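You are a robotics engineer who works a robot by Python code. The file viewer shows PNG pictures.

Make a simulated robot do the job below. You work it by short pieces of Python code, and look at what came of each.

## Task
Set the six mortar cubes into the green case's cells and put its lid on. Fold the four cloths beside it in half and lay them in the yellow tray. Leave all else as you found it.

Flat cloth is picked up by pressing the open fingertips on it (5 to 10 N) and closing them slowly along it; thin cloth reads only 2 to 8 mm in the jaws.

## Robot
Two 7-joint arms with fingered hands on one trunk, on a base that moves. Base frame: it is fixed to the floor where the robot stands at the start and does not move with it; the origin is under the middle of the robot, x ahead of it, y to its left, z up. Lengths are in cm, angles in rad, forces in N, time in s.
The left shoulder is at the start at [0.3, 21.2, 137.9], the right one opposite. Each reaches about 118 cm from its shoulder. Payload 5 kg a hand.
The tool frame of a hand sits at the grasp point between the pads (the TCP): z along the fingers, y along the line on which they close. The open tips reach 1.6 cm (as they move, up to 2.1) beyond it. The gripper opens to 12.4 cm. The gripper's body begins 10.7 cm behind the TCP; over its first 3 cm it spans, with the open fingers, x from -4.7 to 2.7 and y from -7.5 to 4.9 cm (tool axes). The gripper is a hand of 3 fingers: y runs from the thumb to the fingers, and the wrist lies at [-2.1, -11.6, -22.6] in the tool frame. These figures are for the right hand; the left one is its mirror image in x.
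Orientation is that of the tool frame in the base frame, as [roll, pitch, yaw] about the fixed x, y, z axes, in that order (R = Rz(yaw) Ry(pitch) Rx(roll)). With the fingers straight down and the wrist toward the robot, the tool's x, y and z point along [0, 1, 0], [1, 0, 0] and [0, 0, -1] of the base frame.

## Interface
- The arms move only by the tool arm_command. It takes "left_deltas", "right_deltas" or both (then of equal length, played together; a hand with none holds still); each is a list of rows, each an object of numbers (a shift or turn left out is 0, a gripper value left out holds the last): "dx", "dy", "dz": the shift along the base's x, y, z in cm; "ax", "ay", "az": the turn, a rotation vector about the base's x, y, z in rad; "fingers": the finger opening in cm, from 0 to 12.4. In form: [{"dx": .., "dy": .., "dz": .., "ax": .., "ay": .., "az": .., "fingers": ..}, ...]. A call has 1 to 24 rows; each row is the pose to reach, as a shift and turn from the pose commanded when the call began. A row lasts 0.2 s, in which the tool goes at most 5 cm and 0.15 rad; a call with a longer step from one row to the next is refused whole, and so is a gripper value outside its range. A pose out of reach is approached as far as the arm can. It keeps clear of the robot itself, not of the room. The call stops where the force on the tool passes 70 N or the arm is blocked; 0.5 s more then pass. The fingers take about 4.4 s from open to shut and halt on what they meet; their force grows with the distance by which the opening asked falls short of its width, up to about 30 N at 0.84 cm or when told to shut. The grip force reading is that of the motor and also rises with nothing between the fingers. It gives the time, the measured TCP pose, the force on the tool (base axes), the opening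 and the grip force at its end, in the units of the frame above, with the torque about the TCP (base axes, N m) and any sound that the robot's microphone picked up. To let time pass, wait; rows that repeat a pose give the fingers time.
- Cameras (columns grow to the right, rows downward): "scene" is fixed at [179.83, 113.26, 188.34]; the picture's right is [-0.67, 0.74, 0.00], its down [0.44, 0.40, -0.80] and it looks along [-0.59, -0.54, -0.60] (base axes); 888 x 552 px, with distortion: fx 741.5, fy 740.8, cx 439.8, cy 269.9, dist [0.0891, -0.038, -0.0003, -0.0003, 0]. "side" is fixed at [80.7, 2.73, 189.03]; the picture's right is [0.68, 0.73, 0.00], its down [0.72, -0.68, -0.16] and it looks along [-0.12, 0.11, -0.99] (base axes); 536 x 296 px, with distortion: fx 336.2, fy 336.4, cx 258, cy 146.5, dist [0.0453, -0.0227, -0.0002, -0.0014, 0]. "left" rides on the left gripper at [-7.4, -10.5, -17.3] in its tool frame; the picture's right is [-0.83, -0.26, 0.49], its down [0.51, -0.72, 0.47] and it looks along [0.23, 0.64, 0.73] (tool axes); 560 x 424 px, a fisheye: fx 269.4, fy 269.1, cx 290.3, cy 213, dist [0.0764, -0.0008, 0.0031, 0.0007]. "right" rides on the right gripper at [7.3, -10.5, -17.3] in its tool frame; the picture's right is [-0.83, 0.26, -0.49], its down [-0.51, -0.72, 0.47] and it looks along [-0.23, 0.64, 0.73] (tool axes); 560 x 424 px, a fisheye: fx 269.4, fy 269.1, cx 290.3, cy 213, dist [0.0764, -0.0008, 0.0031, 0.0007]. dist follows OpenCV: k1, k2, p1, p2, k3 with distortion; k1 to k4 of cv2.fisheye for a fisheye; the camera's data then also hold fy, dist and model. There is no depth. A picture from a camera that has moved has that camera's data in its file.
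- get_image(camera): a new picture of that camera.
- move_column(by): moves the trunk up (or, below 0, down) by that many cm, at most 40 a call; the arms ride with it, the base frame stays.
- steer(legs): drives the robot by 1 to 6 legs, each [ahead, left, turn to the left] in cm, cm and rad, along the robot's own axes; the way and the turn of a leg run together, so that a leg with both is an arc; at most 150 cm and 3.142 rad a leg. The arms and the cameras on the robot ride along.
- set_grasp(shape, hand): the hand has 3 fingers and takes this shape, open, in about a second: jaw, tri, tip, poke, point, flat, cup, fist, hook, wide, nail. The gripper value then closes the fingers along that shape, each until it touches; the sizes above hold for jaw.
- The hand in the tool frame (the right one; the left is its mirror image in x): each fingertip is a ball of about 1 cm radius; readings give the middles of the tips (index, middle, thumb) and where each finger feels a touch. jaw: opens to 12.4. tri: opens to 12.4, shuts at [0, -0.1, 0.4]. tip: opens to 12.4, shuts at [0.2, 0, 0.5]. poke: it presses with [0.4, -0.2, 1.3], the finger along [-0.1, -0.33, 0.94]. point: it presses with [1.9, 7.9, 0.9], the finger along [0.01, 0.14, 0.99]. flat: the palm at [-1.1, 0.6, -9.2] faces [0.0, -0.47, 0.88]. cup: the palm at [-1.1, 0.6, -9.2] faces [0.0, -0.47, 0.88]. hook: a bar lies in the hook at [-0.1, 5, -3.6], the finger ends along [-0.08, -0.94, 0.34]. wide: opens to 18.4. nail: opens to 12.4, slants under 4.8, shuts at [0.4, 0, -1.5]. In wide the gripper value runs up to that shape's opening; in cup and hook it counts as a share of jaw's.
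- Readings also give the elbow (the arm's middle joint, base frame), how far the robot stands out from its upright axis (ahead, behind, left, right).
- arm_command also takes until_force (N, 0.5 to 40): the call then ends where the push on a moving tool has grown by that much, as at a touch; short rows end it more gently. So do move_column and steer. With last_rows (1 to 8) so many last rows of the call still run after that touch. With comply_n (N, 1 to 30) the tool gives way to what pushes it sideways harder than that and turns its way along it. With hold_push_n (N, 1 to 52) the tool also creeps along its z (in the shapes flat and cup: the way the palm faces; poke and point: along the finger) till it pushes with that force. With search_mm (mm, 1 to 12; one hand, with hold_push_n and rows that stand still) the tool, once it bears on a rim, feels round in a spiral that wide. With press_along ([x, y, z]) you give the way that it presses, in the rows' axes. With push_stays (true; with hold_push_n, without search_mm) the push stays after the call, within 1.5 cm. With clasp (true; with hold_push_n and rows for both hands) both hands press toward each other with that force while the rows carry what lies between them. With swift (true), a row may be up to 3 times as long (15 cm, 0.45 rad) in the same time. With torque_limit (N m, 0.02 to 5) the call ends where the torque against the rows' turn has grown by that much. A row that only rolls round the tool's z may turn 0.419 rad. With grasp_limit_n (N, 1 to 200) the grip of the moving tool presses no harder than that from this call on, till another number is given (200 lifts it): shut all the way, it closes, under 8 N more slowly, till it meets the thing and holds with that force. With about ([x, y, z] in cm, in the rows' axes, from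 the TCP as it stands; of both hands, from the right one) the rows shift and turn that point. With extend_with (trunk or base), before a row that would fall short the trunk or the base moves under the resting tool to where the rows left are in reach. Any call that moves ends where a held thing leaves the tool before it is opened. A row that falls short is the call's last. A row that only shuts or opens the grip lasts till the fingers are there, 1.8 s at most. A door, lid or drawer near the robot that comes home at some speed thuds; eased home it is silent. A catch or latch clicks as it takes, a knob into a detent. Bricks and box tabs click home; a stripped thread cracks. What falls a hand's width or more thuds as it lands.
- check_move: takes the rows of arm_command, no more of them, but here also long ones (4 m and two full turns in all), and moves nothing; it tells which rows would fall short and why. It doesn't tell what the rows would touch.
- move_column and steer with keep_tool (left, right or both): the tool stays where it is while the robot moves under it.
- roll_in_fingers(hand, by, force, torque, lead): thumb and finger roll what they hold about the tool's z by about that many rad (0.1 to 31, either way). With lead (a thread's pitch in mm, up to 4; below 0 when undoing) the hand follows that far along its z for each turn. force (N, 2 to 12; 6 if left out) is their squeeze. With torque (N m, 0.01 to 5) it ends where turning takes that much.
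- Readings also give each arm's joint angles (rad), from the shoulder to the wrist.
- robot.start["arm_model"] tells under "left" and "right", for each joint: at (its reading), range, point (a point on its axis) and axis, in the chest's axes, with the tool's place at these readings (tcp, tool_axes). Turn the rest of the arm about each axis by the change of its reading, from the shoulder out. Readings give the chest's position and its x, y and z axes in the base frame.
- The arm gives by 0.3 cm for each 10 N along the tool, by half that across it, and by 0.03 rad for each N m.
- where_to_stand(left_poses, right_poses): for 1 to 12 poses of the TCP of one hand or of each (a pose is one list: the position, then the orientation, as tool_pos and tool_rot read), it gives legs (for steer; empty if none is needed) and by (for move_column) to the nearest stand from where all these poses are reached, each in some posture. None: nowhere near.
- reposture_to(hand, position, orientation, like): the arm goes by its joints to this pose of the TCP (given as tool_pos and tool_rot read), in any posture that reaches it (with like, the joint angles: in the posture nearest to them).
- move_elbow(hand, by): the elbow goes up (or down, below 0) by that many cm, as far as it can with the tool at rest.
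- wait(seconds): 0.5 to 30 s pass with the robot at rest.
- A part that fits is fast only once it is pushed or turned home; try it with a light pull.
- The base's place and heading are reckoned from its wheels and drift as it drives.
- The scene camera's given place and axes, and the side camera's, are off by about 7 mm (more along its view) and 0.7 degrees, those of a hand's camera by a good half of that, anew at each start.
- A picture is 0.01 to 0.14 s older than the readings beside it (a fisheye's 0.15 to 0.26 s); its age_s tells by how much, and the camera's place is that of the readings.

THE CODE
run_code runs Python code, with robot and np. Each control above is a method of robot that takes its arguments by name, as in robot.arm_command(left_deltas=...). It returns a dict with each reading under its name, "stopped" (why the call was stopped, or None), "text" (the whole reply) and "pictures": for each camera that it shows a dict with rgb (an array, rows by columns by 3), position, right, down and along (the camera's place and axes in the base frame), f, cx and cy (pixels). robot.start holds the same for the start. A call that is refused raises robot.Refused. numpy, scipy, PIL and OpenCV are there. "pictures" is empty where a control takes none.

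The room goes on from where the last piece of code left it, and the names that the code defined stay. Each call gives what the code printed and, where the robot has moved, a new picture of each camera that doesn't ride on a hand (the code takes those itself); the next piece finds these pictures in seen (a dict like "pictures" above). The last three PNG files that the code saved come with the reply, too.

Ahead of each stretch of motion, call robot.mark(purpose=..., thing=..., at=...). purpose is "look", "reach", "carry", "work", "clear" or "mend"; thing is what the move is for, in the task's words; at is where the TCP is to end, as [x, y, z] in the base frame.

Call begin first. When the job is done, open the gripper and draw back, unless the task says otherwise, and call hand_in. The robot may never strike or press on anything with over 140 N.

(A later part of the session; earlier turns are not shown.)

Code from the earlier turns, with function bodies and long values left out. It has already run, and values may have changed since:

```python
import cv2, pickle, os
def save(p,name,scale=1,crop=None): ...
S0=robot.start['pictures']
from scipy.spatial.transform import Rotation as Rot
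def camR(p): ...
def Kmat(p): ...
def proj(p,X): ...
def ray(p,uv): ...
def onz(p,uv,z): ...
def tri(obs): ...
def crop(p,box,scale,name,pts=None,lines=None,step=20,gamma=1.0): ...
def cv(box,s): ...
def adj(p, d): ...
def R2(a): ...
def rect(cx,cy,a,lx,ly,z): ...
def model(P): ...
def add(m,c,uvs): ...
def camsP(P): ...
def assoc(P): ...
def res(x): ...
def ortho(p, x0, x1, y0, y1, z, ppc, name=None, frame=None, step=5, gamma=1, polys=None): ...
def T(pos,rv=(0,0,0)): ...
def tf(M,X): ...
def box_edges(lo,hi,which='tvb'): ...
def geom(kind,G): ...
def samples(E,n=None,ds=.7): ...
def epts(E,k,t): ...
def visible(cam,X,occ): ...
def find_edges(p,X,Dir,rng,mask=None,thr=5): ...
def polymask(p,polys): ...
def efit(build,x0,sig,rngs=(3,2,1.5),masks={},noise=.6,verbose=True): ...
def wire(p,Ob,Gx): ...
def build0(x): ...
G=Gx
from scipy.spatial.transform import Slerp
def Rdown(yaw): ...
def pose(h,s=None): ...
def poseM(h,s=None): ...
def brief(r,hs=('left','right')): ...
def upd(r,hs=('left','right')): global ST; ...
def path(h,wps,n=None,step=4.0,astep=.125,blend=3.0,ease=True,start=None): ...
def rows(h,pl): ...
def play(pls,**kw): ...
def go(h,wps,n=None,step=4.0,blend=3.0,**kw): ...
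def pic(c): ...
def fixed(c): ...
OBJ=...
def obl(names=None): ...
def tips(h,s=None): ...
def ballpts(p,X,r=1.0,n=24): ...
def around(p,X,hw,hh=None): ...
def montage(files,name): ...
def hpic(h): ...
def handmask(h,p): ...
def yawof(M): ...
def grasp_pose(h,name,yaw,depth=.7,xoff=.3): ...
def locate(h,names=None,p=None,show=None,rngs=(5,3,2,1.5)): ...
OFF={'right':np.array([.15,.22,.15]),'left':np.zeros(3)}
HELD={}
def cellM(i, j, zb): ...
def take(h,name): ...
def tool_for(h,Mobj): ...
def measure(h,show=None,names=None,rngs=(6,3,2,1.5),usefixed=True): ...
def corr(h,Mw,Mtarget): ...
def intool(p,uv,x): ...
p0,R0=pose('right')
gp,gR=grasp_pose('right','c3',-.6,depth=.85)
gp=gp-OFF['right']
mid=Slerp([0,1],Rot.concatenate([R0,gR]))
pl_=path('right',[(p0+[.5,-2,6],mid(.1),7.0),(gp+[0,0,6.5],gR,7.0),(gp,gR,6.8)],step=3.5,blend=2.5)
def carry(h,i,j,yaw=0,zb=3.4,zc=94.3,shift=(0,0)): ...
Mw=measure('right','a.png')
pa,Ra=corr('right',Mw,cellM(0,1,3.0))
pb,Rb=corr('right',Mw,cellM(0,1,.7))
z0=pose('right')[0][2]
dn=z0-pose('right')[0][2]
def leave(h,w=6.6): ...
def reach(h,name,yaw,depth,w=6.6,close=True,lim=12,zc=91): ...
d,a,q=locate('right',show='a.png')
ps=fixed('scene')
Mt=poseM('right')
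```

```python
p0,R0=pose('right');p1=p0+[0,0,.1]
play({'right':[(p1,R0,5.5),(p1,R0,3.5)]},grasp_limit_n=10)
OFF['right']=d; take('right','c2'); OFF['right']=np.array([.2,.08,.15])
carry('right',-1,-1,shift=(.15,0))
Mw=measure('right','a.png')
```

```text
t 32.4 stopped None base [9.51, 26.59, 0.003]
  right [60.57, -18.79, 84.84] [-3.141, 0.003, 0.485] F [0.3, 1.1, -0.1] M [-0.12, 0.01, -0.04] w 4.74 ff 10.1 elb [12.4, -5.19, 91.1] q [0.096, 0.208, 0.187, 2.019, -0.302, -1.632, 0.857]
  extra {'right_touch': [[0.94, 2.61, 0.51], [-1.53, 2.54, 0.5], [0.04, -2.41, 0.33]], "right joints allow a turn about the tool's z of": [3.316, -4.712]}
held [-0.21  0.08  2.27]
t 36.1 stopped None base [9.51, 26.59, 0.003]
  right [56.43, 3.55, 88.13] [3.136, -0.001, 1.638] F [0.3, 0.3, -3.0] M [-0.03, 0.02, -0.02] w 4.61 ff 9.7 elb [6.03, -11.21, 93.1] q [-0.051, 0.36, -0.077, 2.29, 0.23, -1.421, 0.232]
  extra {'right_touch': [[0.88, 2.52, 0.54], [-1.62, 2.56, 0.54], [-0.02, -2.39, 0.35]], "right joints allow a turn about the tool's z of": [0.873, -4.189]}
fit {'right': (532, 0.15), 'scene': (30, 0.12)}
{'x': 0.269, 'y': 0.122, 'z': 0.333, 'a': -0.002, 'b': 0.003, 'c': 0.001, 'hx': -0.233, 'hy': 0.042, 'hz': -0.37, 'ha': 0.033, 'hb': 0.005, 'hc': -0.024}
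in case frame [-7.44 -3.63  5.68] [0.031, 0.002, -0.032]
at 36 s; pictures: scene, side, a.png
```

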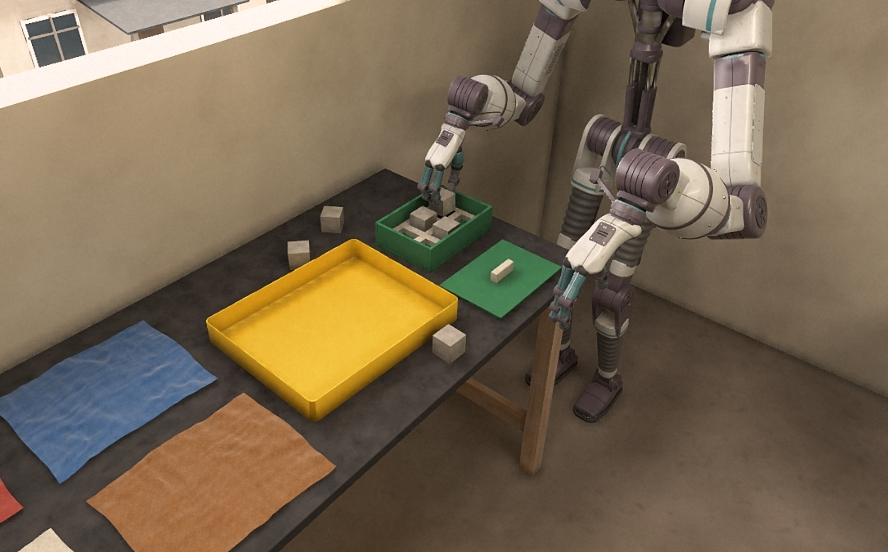

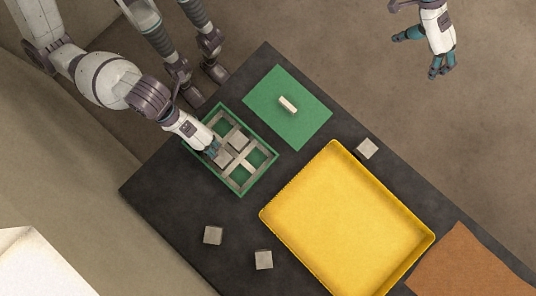

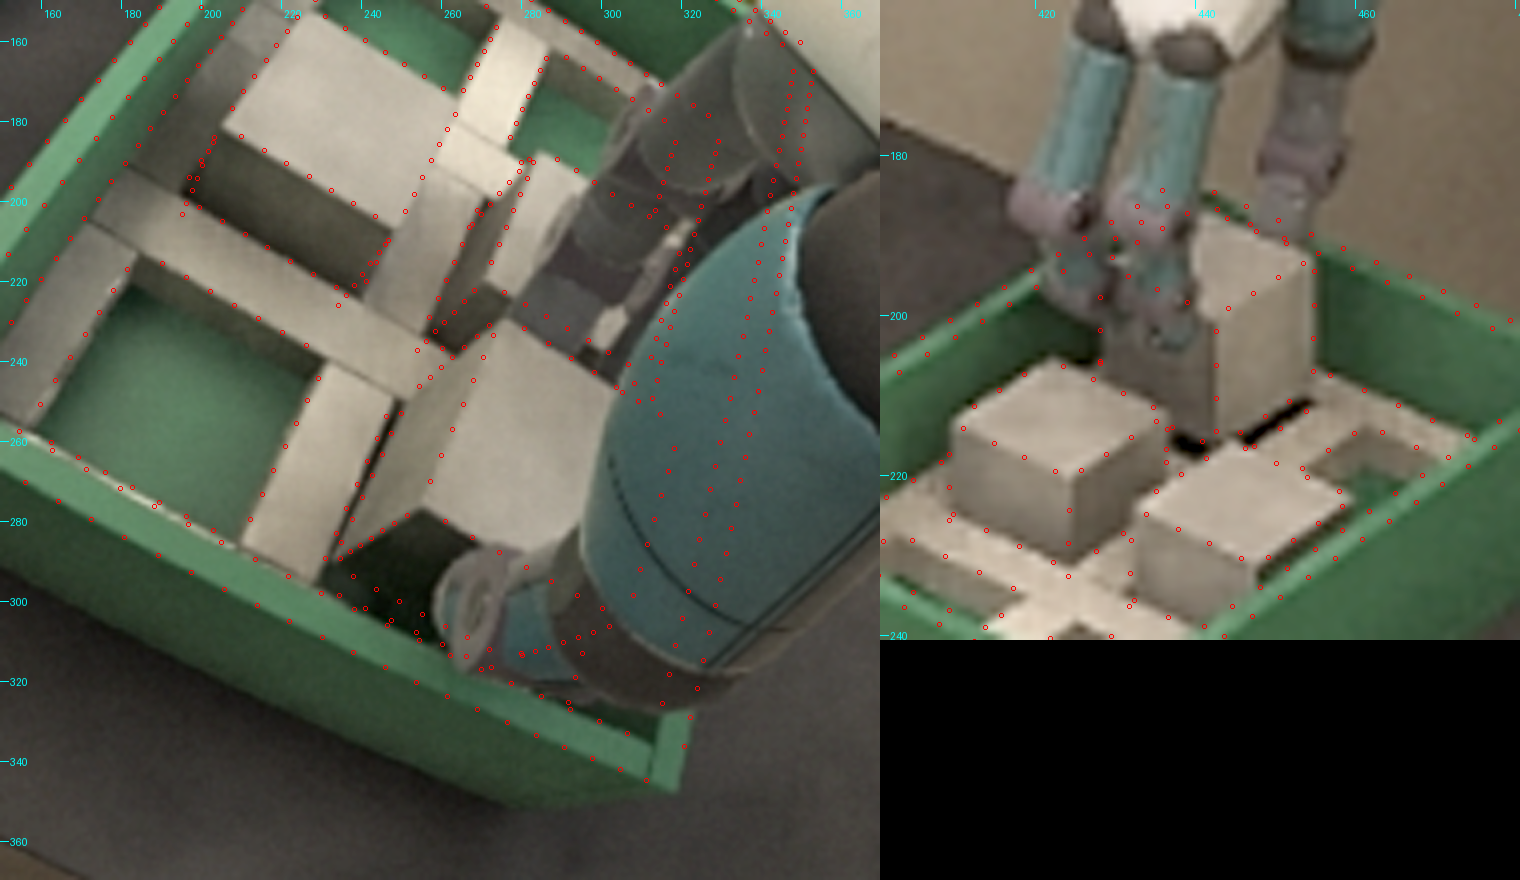

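```python
sh=T((.05,0,0))
pa,Ra=corr('right',Mw,cellM(-1,-1,2.95)@sh); pb,Rb=corr('right',Mw,cellM(-1,-1,2.1)@sh)
z0=pose('right')[0][2]
r=play({'right':[(pa,Ra,None)]+[(pa+(pb-pa)*t,Rb,None) for t in(.3,.7,1)]},until_force=3)
print('went down',z0-pose('right')[0][2])
HELD['right']=('c2',HELD['right'][1]@T((-.1,.04,-.3),(.03,0,-.02)))
Mw=measure('right','a.png')
```

```text
t 37.2 stopped None base [9.51, 26.59, 0.003]
  right [56.59, 3.53, 87.1] [-3.14, 0.029, 1.676] F [1.2, 0.3, -2.0] M [0.02, 0.07, 0.0] w 4.61 ff 10.0 elb [6.11, -11.81, 93.3] q [-0.049, 0.374, -0.099, 2.271, 0.222, -1.401, 0.206]
  extra {'right_touch': [[0.94, 2.56, 0.52], [-1.59, 2.5, 0.52], [-0.04, -2.6, 0.26]], "right joints allow a turn about the tool's z of": [0.873, -4.189]}
went down 1.0300000000000011
fit {'right': (520, 0.15), 'scene': (27, 0.35)}
{'x': 0.221, 'y': 0.069, 'z': 0.344, 'a': -0.001, 'b': -0.0, 'c': 0.002, 'hx': -0.15, 'hy': -0.005, 'hz': -0.079, 'ha': 0.008, 'hb': 0.011, 'hc': -0.011}
in case frame [-7.36 -3.79  4.65] [0.008, 0.012, 0.0]
at 37 s; pictures: scene, side, a.png
```

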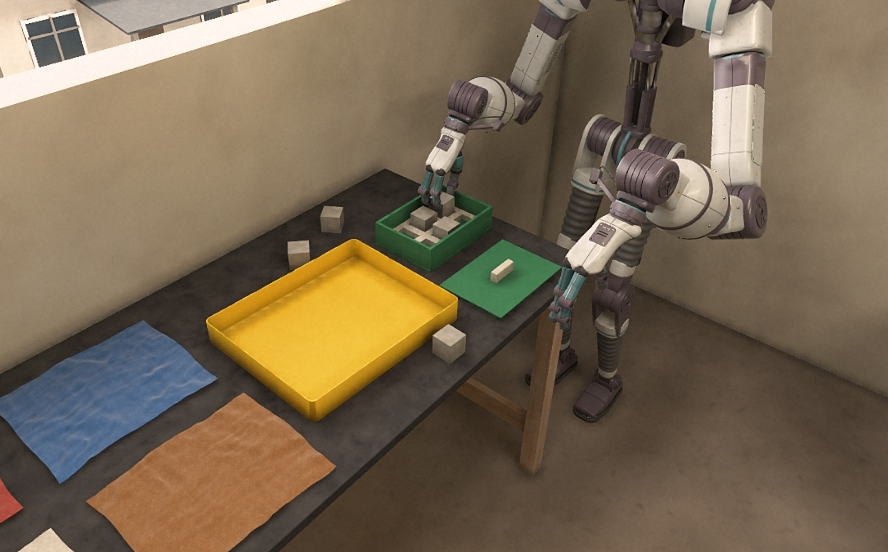

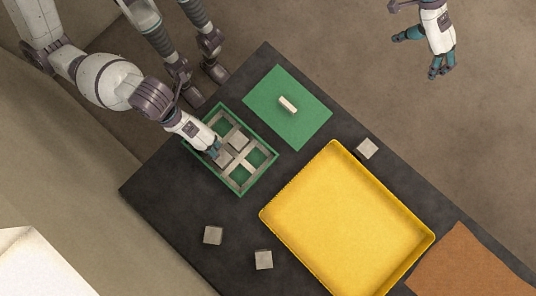

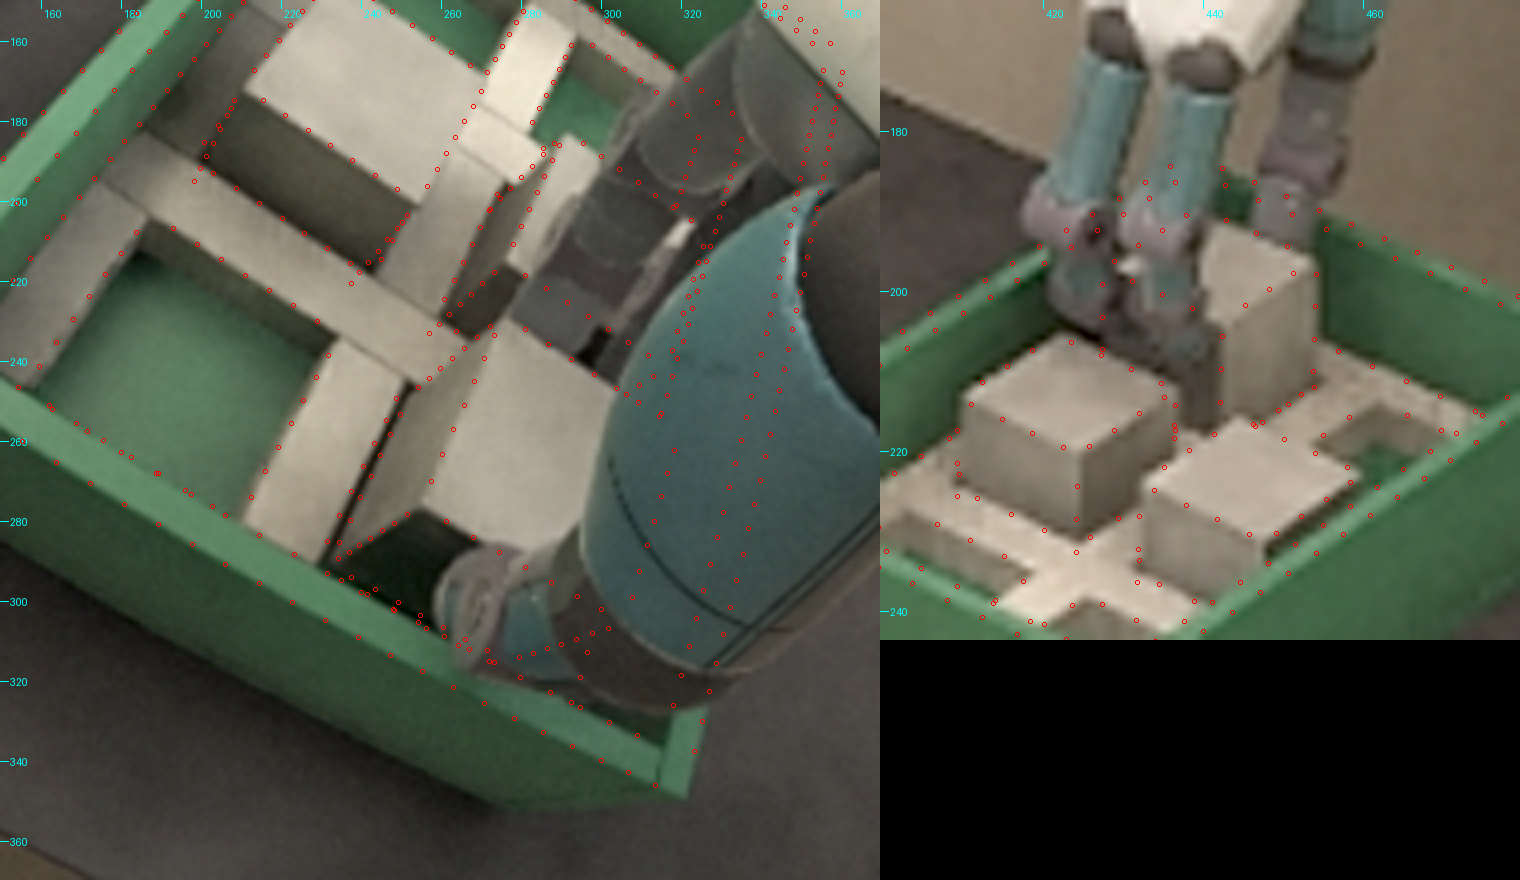

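```python
def slip(h,inward,w=6.6):
    p0,R0=pose(h);u=np.array(inward,float)
    robot.mark(purpose='clear',thing='mortar cube',at=[p0[0],p0[1],89.5])
    play({h:[(p0+.15*u,R0,5.0),(p0+.3*u+[0,0,.05],R0,5.4),(p0+.4*u+[0,0,.3],R0,5.6),(p0+.4*u+[0,0,1.3],R0,6.0),(np.r_[(p0+.4*u)[:2],89.5],R0,w)]})
ex=OBJ['case'][1][:3,0].copy();ey=OBJ['case'][1][:3,1].copy()
slip('right',ex)
OBJ['c2']=('cube',cellM(-1,-1,.8))
CELL={'c1':(0,-1),'c3':(0,1),'c2':(-1,-1)}
def recase(hs=(),show=None):
    """refit the case and the cubes in it from the fixed cameras (and hand cameras, with their own offsets)"""
    F={c:fixed(c) for c in('scene','side')};Hp={h:hpic(h) for h in hs};Mc=OBJ['case'][1]
    x0=dict(x=0,y=0,a=0);sg=dict(x=.4,y=.4,a=.02)
    for n in CELL:
        for k,s in zip('xyza',(.2,.2,.3,.04)): x0[n+k]=0;sg[n+k]=s
    for h in hs:
        for i in range(6): x0[h+str(i)]=0;sg[h+str(i)]=.4 if i<3 else .01
    def build(x):
        M=Mc@T((x['x'],x['y'],0),(0,0,x['a']));Ob=[('case',M,None)]
        for n,(i,j) in CELL.items(): Ob.append(('cube',M@T((i*G['pitch']+x[n+'x'],j*G['pitch']/2+x[n+'y'],.8+G['cs']/2+x[n+'z']),(0,0,x[n+'a'])),None))
        Cs=dict(F);Cs.update({h:adj(Hp[h],[x[h+str(i)] for i in range(6)]) for h in hs});return Cs,Ob,G
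    masks={h:handmask(h,Hp[h]) for h in hs}
    for c,f in F.items():
        m=np.zeros(f['rgb'].shape[:2],np.uint8)
        for h in('left','right'):
            M=poseM(h);sx=1 if h=='right' else -1
            hull=np.r_[tips(h),tf(M,[[sx*a,b,c_] for a in(-4,3) for b,c_ in((7,-4),(4,-11),(-7,-4),(-16,-24),(-8,-28))])]
            cv2.fillConvexPoly(m,cv2.convexHull(proj(f,hull).astype(np.int32)),1)
        masks[c]=cv2.dilate(m,np.ones((7,7),np.uint8))>0
    x=efit(build,x0,sg,rngs=(4,3,2,1.5),masks=masks);Cs,Ob,_=build(x)
    print('case moved',round(x['x'],2),round(x['y'],2),round(x['a'],3),{n:[round(float(x[n+k]),2) for k in 'xyza'] for n in CELL})
    OBJ['case']=('case',Ob[0][1])
    for n,o in zip(CELL,Ob[1:]): OBJ[n]=('cube',o[1])
    if show:
        fl=[]
        for c,f in Cs.items():
            hw,sc_={'scene':(65,4),'side':(55,4.7)}.get(c,(130,2))
            crop(f,around(f,Ob[0][1][:3,3]+[0,0,4],hw),sc_,c+'_t.png',gamma=.8,step=0);fl.append(c+'_t.png')
        montage(fl,show)
recase(('right',),'a.png')
```

```text
t 39.0 stopped None base [9.51, 26.59, 0.003]
  right [56.88, 3.56, 89.42] [-3.142, 0.029, 1.676] F [0.2, 0.1, -0.4] M [0.01, -0.01, 0.0] w 6.3 ff 0.2 elb [7.5, -12.0, 93.27] q [-0.017, 0.379, -0.094, 2.3, 0.237, -1.459, 0.211]
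  extra {"right joints allow a turn about the tool's z of": [0.873, -4.189]}
fit {'scene': (372, 0.1), 'side': (395, 0.11), 'right': (348, 0.19)}
case moved -0.12 0.07 -0.004 {'c1': [-0.18, -0.07, -0.01, -0.01], 'c3': [0.08, -0.14, 0.02, 0.01], 'c2': [0.16, 0.09, 0.01, -0.03]}
at 39 s; pictures: scene, side, a.png
```

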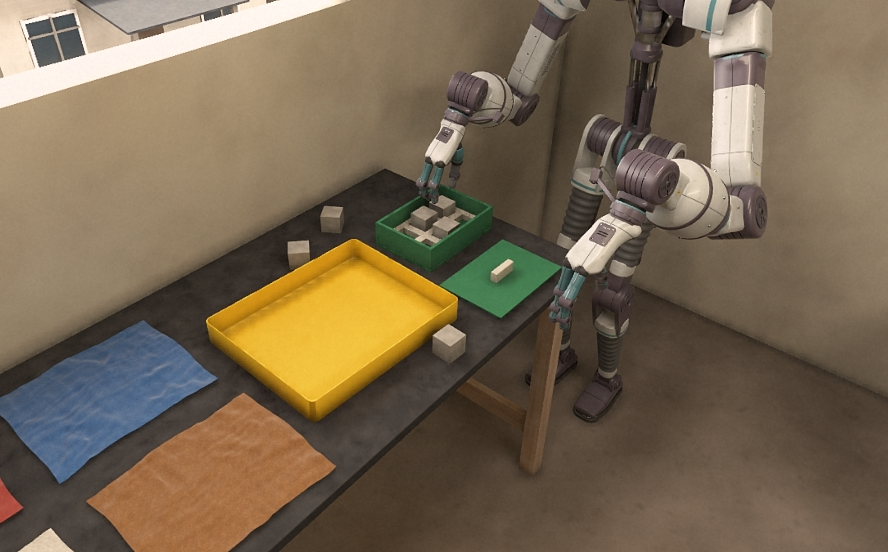

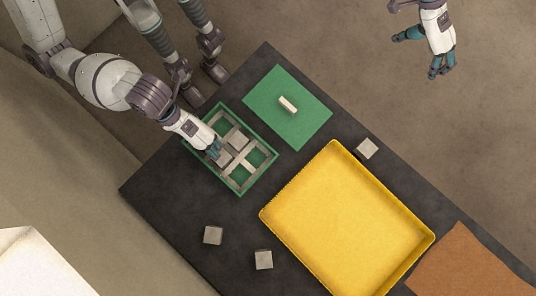

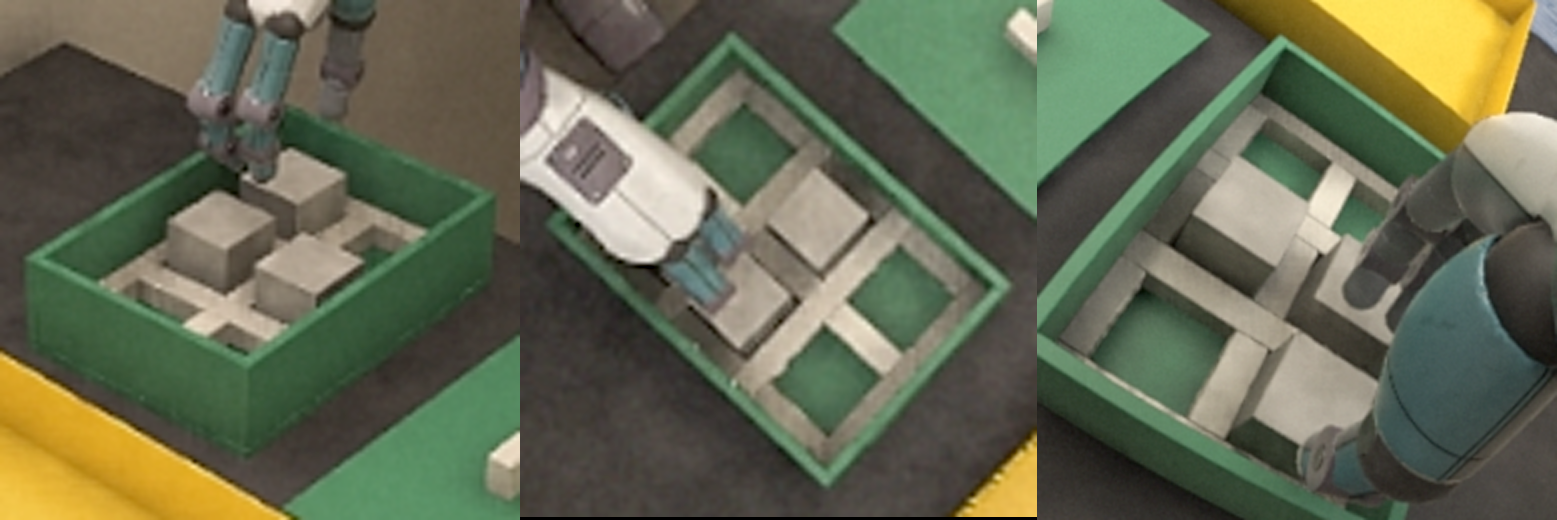

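```python
OFF['right']=np.array([.0,.05,.15])
reach('right','c4',-.9,.62,w=6.6,close=False)
d,a,q=locate('right',names=['c4','c5','case'])
Mt=poseM('right');Mt[:3,3]+=d;print('cube in tool',(np.linalg.inv(Mt)@OBJ['c4'][1])[:3,3])
crop(q,(100,100,400,380),3,'a.png',pts=wire(q,obl(),G))
```

```text
t 41.8 stopped None base [9.51, 26.59, 0.003]
  right [79.41, -13.53, 84.78] [3.14, -0.004, 0.674] F [0.2, -0.1, -0.1] M [0.02, 0.02, -0.01] w 6.54 ff 0.1 elb [27.91, -4.91, 94.68] q [0.436, 0.215, 0.012, 1.62, -0.274, -1.503, 0.819]
  extra {"right joints allow a turn about the tool's z of": [2.618, -4.014]}
fit {'right': (67, 0.14)}
true-told {'x': -0.061, 'y': 0.016, 'z': 0.262, 'a': 0.008, 'b': 0.005, 'c': -0.005}
cube in tool [-0.29  0.01  2.44]
at 42 s; pictures: scene, side, a.png
```

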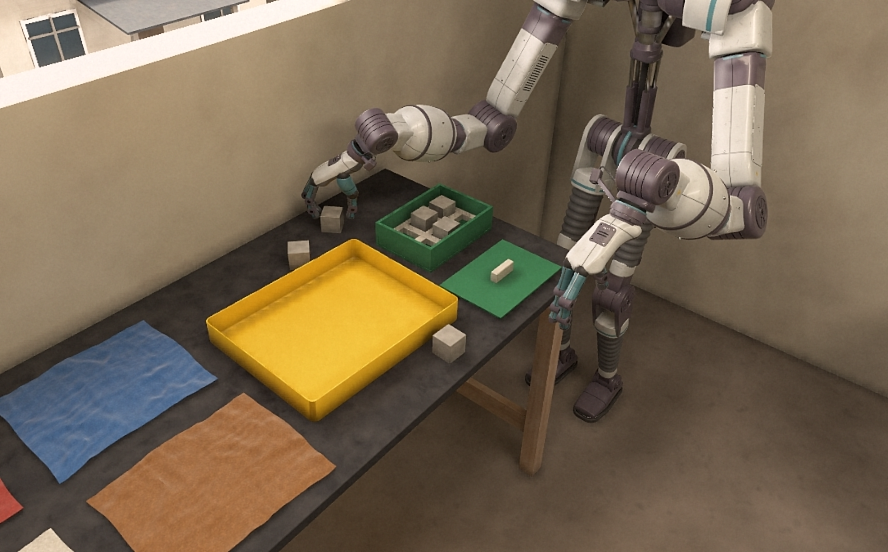

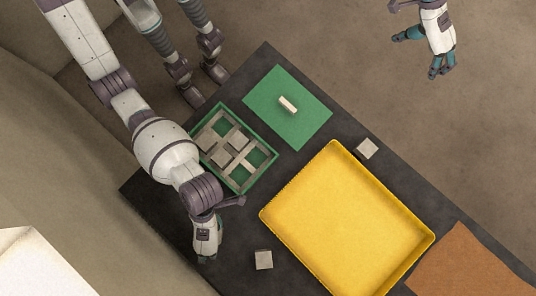

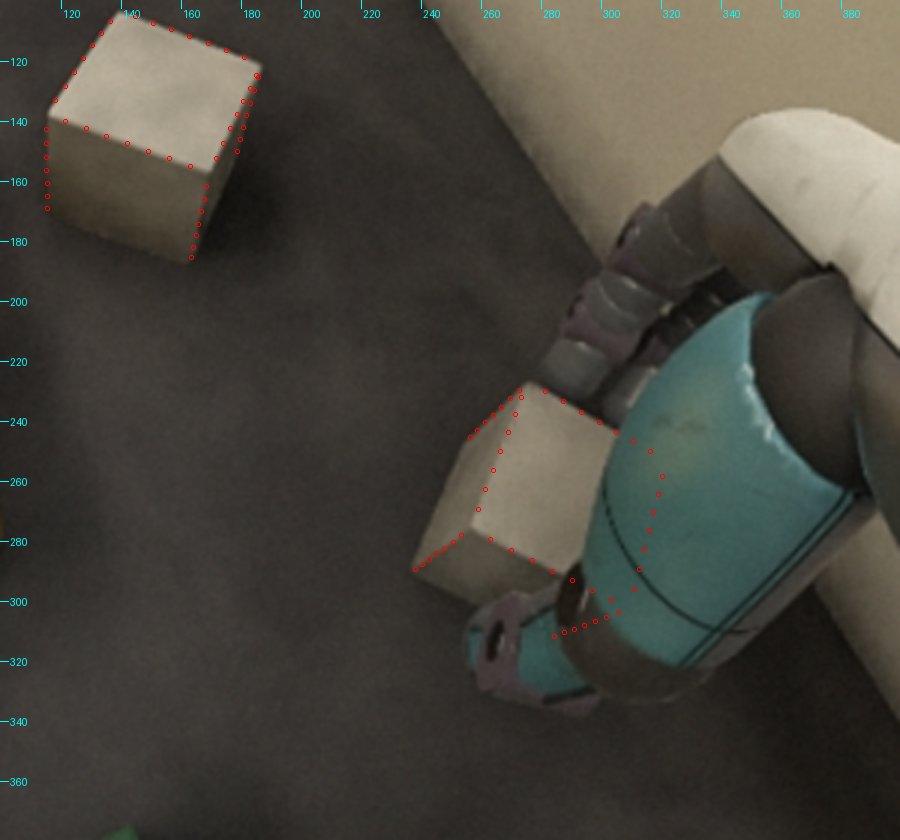

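```python
p0,R0=pose('right');p1=p0+[0,0,-.17]
play({'right':[(p1,R0,5.5),(p1,R0,3.5)]},grasp_limit_n=13)
OFF['right']=d; take('right','c4'); OFF['right']=np.array([.25,-.05,.3])
HELD['right']=('c4',HELD['right'][1]@T((-.15,0,-.12)))
carry('right',-1,1,shift=(.05,0))
Mw=measure('right','a.png')
```

```text
t 43.1 stopped None base [9.5, 26.59, 0.003]
  right [79.4, -13.49, 84.58] [3.138, -0.004, 0.676] F [1.0, -0.2, -0.3] M [-0.01, 0.06, -0.03] w 4.59 ff 12.9 elb [27.88, -4.9, 94.61] q [0.435, 0.213, 0.012, 1.616, -0.276, -1.497, 0.82]
  extra {'right_touch': [[0.93, 2.5, 0.44], [-1.55, 2.43, 0.46], [0.11, -2.57, 0.26]], "right joints allow a turn about the tool's z of": [2.618, -4.014]}
held [-0.31 -0.05  2.24]
t 47.1 stopped None base [9.51, 26.59, 0.003]
  right [55.92, 11.27, 88.01] [-3.138, 0.003, 1.637] F [0.3, -0.1, -2.9] M [0.04, 0.03, 0.02] w 4.46 ff 13.1 elb [7.9, -7.81, 91.91] q [-0.003, 0.298, -0.255, 2.299, 0.07, -1.48, 0.326]
  extra {'right_touch': [[0.91, 2.4, 0.55], [-1.62, 2.38, 0.53], [0.13, -2.57, 0.3]], "right joints allow a turn about the tool's z of": [0.698, -4.363]}
fit {'right': (438, 0.1), 'scene': (23, 0.3)}
{'x': 0.204, 'y': -0.03, 'z': 0.109, 'a': -0.0, 'b': 0.001, 'c': 0.001, 'hx': -0.059, 'hy': 0.146, 'hz': 0.248, 'ha': 0.011, 'hb': -0.01, 'hc': -0.008}
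in case frame [-7.47  3.86  5.87] [0.008, -0.005, -0.014]
at 47 s; pictures: scene, side, a.png
```

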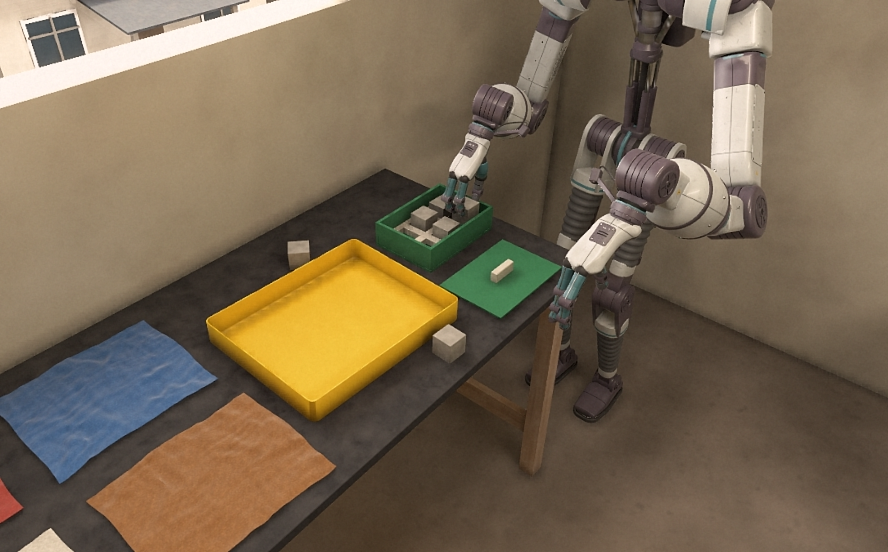

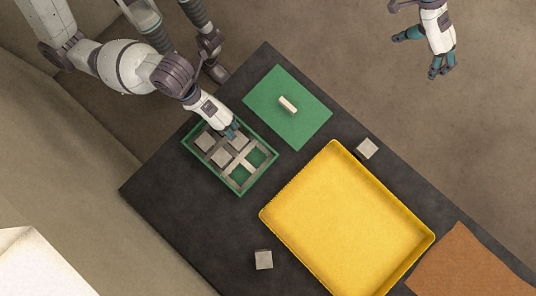

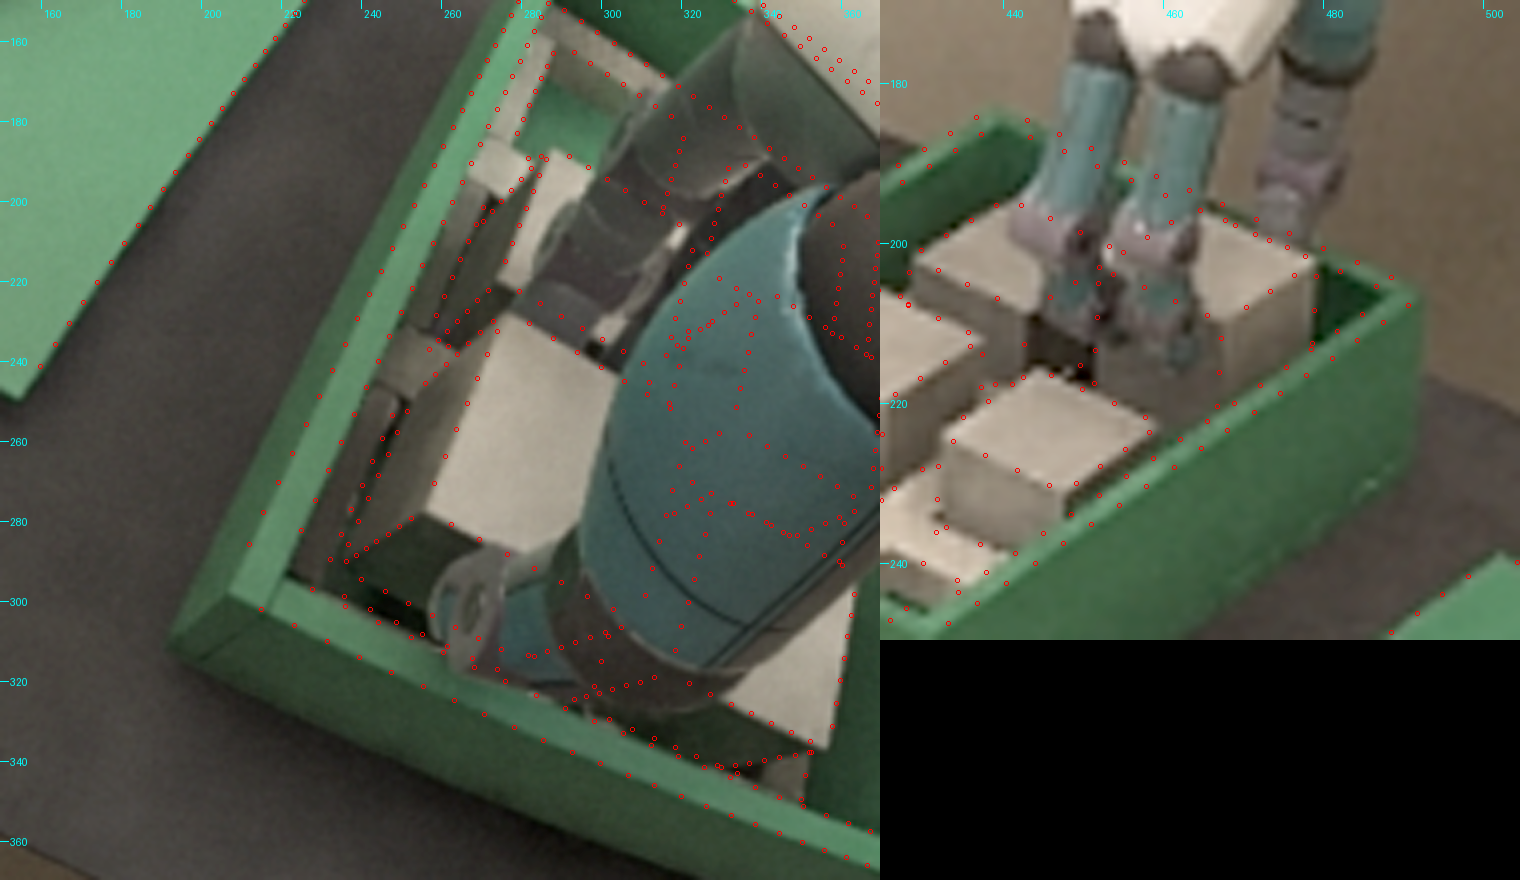

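```python
sh=T((.08,0,0))
pa,Ra=corr('right',Mw,cellM(-1,1,3.05)@sh); pb,Rb=corr('right',Mw,cellM(-1,1,2.3)@sh)
z0=pose('right')[0][2]
HELD['right']=('c4',HELD['right'][1]@T((-.06,.14,.24),(.01,-.01,-.008)))
r=play({'right':[(pa,Ra,None)]+[(pa+(pb-pa)*t,Rb,None) for t in(.3,.6,.85,1)]},until_force=2.5)
print('went down',z0-pose('right')[0][2])
Mw=measure('right')
```

```text
t 48.4 stopped None base [9.51, 26.59, 0.003]
  right [56.13, 11.07, 86.95] [-3.136, 0.014, 1.655] F [1.3, 0.2, -2.3] M [-0.01, 0.08, -0.01] w 4.46 ff 12.6 elb [7.68, -8.22, 92.0] q [-0.007, 0.307, -0.26, 2.278, 0.072, -1.456, 0.312]
  extra {'right_touch': [[0.88, 2.55, 0.41], [-1.52, 2.37, 0.56], [0.1, -2.7, 0.23]], "right joints allow a turn about the tool's z of": [0.698, -4.363]}
went down 1.0600000000000023
fit {'right': (447, 0.12), 'scene': (21, 0.37)}
{'x': 0.216, 'y': -0.019, 'z': 0.308, 'a': 0.0, 'b': -0.001, 'c': 0.001, 'hx': -0.019, 'hy': -0.003, 'hz': -0.024, 'ha': 0.003, 'hb': 0.002, 'hc': -0.004}
in case frame [-7.28  3.62  4.97] [-0.001, -0.003, 0.001]
at 48 s; pictures: scene, side
```

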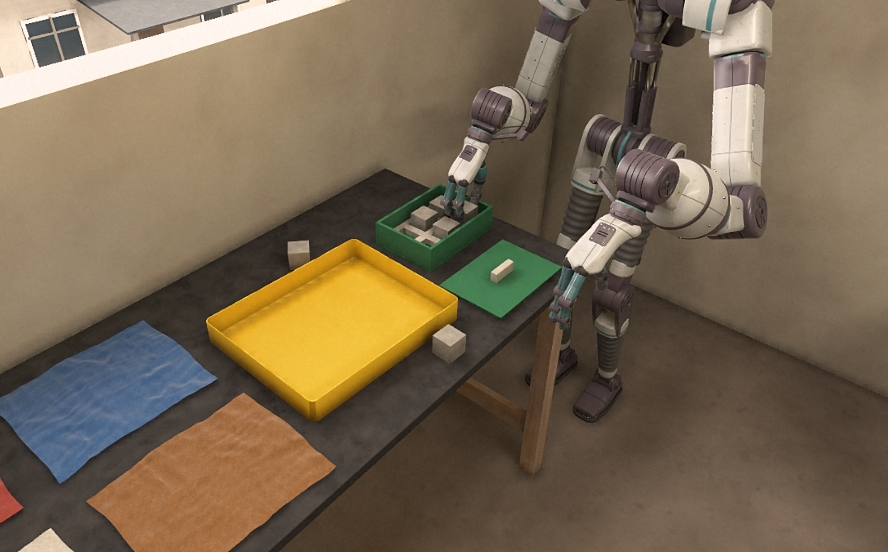

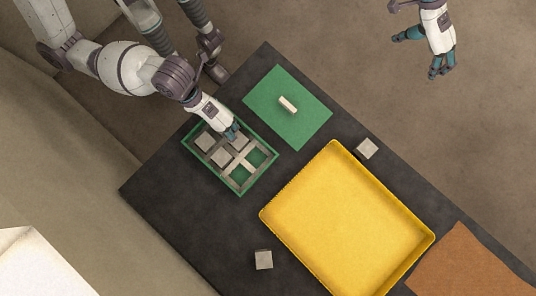

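```python
p0,R0=pose('right')
r=play({'right':[(p0+[0,.04,-.22],R0,None)]},until_force=4)
print(r['right_contact_force'])
assert r['right_contact_force'][2]<1.5
slip('right',ex)
OBJ['c4']=('cube',cellM(-1,1,.8));CELL['c4']=(-1,1)
recase(('right',),'a.png')
```

```text
t 49.0 stopped None base [9.51, 26.59, 0.003]
  right [56.09, 11.14, 86.72] [-3.133, 0.014, 1.655] F [1.2, 0.1, -1.5] M [-0.01, 0.08, -0.01] w 4.4 ff 13.0 elb [7.68, -8.22, 92.0] q [-0.009, 0.305, -0.262, 2.274, 0.07, -1.452, 0.312]
  extra {'right_touch': [[0.82, 2.54, 0.48], [-1.51, 2.53, 0.4], [-0.06, -2.79, 0.25]], "right joints allow a turn about the tool's z of": [0.698, -4.363]}
[1.2, 0.1, -1.5]
t 50.5 stopped None base [9.51, 26.59, 0.003]
  right [56.47, 11.13, 89.5] [-3.136, 0.015, 1.655] F [0.2, 0.3, -0.4] M [-0.03, 0.0, -0.03] w 6.3 ff 0.0 elb [9.39, -8.1, 91.9] q [0.028, 0.304, -0.255, 2.309, 0.086, -1.52, 0.311]
  extra {"right joints allow a turn about the tool's z of": [0.873, -4.363]}
fit {'scene': (357, 0.08), 'side': (463, 0.14), 'right': (220, 0.14)}
case moved 0.03 0.0 0.004 {'c1': [-0.15, -0.05, 0.01, -0.02], 'c3': [-0.15, -0.1, -0.01, -0.0], 'c2': [-0.02, 0.17, -0.01, -0.01], 'c4': [0.21, 0.11, 0.06, -0.01]}
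at 50 s; pictures: scene, side, a.png
```

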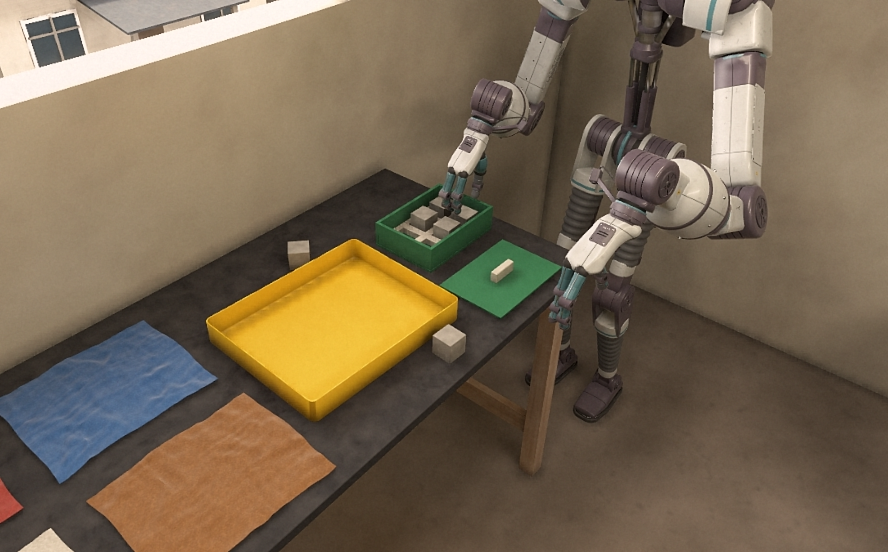

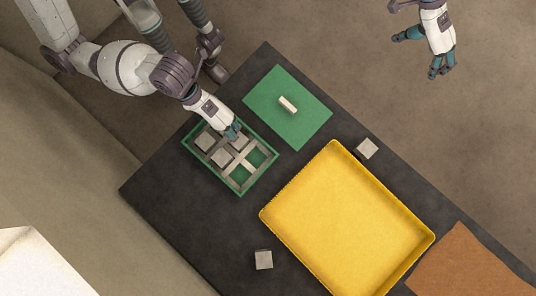

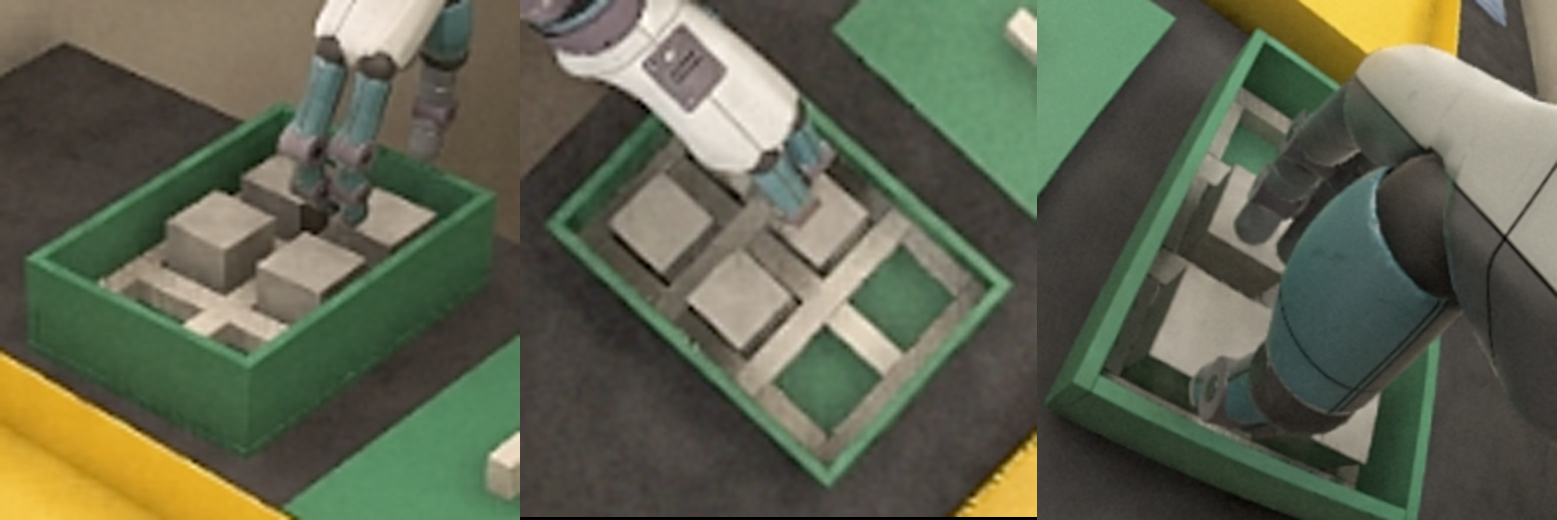

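```python
OFF['right']=np.array([-.05,.0,.15])
p0,R0=pose('right');gp,gR=grasp_pose('right','c5',-.65,depth=.62);gp=gp-OFF['right'];gp[2]=84.7
gR=gR*Rot.from_rotvec([-.06,0,0])
robot.mark(purpose='reach',thing='mortar cube',at=gp.round(1).tolist())
mid=Slerp([0,1],Rot.concatenate([R0,gR]))
pl_=path('right',[(p0+[3,-1.5,2],mid(.1),6.6),(np.r_[gp[:2],91.5],gR,6.6),(gp,gR,6.6)],step=3.8,blend=2.3)
r=play({'right':pl_+[(gp,gR,5.5),(gp,gR,3.5)]},grasp_limit_n=14)
q=hpic('right');crop(q,(150,130,400,380),3,'a.png',pts=wire(q,obl(),G))
```

```text
t 55.4 stopped None base [9.51, 26.59, 0.003]
  right [95.03, -7.14, 84.67] [3.086, -0.003, 0.924] F [0.9, 0.0, -0.4] M [-0.1, 0.03, -0.06] w 4.74 ff 14.4 elb [39.5, -3.59, 101.29] q [0.721, 0.199, -0.164, 1.19, -0.206, -1.237, 0.757]
  extra {'left_mean force': [0.19, 0.06, 0.49], 'right_mean force': [1.0, -0.05, -0.29], 'right_touch': [[0.82, 2.63, 0.36], [-1.46, 2.66, 0.42], [0.04, -2.41, 0.3]], "right joints allow a turn about the tool's z of": [1.222, -1.92]}
at 55 s; pictures: scene, side, a.png
```

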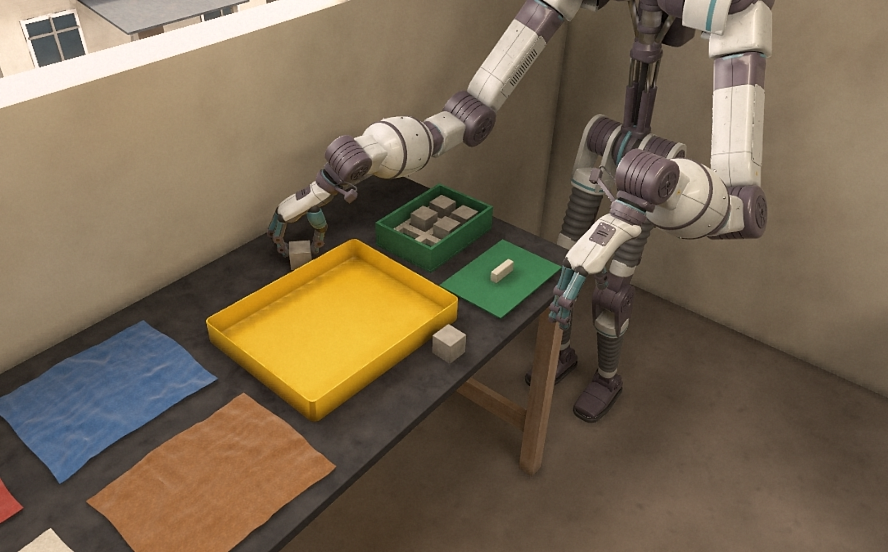

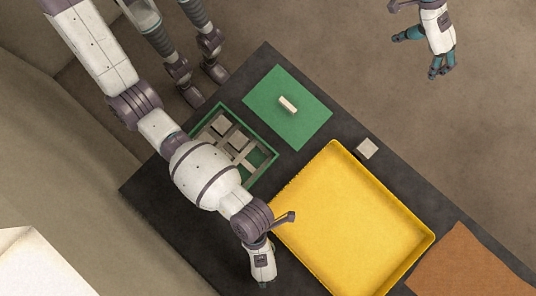

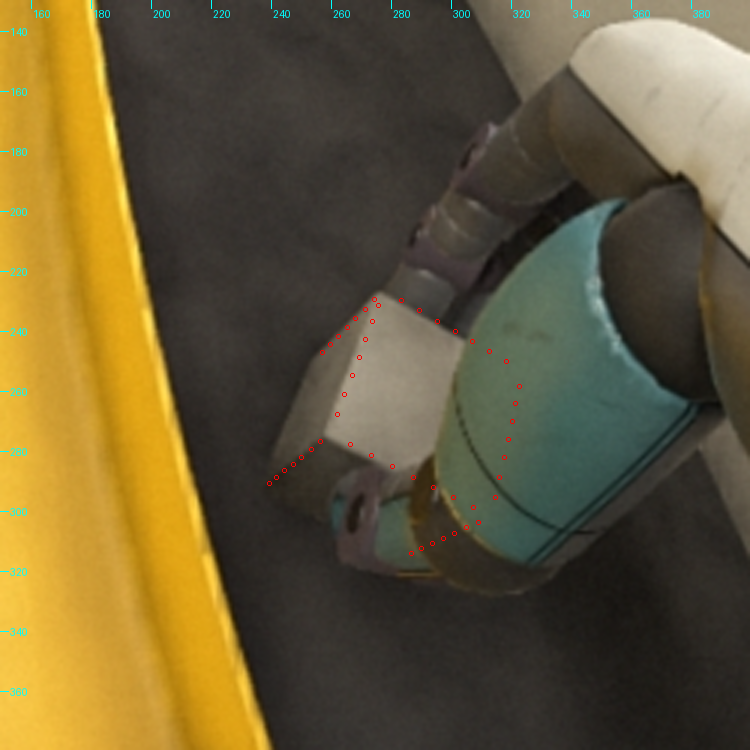

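```python
Mt=poseM('right');Mt[:3,3]+=OFF['right']
Mc=OBJ['c5'][1].copy(); HELD['right']=('c5',np.linalg.inv(Mt)@Mc); del OBJ['c5']
print(Rot.from_matrix((Mt@HELD['right'][1])[:3,:3]).as_rotvec(), HELD['right'][1][:3,3])
HELD['right']=('c5',HELD['right'][1]@T((0,0,0),(0,.06,0)))
Mw=measure('right','a.png',rngs=(7,5,3,2,1.5))
print(Rot.from_matrix(Mw[:3,:3]).as_euler('xyz').round(3).tolist(),Mw[:3,3],Mc[:3,3])
ps=fixed('scene');crop(ps,(265,220,335,290),9,'t1.png',gamma=.7);crop(S0['scene'],(265,220,335,290),9,'t2.png',gamma=.7);montage(['t1.png','t2.png'],'b.png')
```

```text
[ 0.    0.   -0.65] [-0.33 -0.13  2.22]
fit {'right': (31, 0.11), 'scene': (28, 0.28)}
{'x': -0.256, 'y': 0.202, 'z': 0.231, 'a': -0.003, 'b': 0.003, 'c': -0.001, 'hx': -0.025, 'hy': 0.062, 'hz': -0.05, 'ha': -0.005, 'hb': -0.047, 'hc': -0.0}
in case frame [ 29.74 -17.19   2.49] [-0.004, 0.016, -0.728]
[-0.01, 0.013, -0.652] [94.58 -7.13 82.63] [94.78 -7.39 82.6 ]
at 55 s; pictures: a.png, b.png
```

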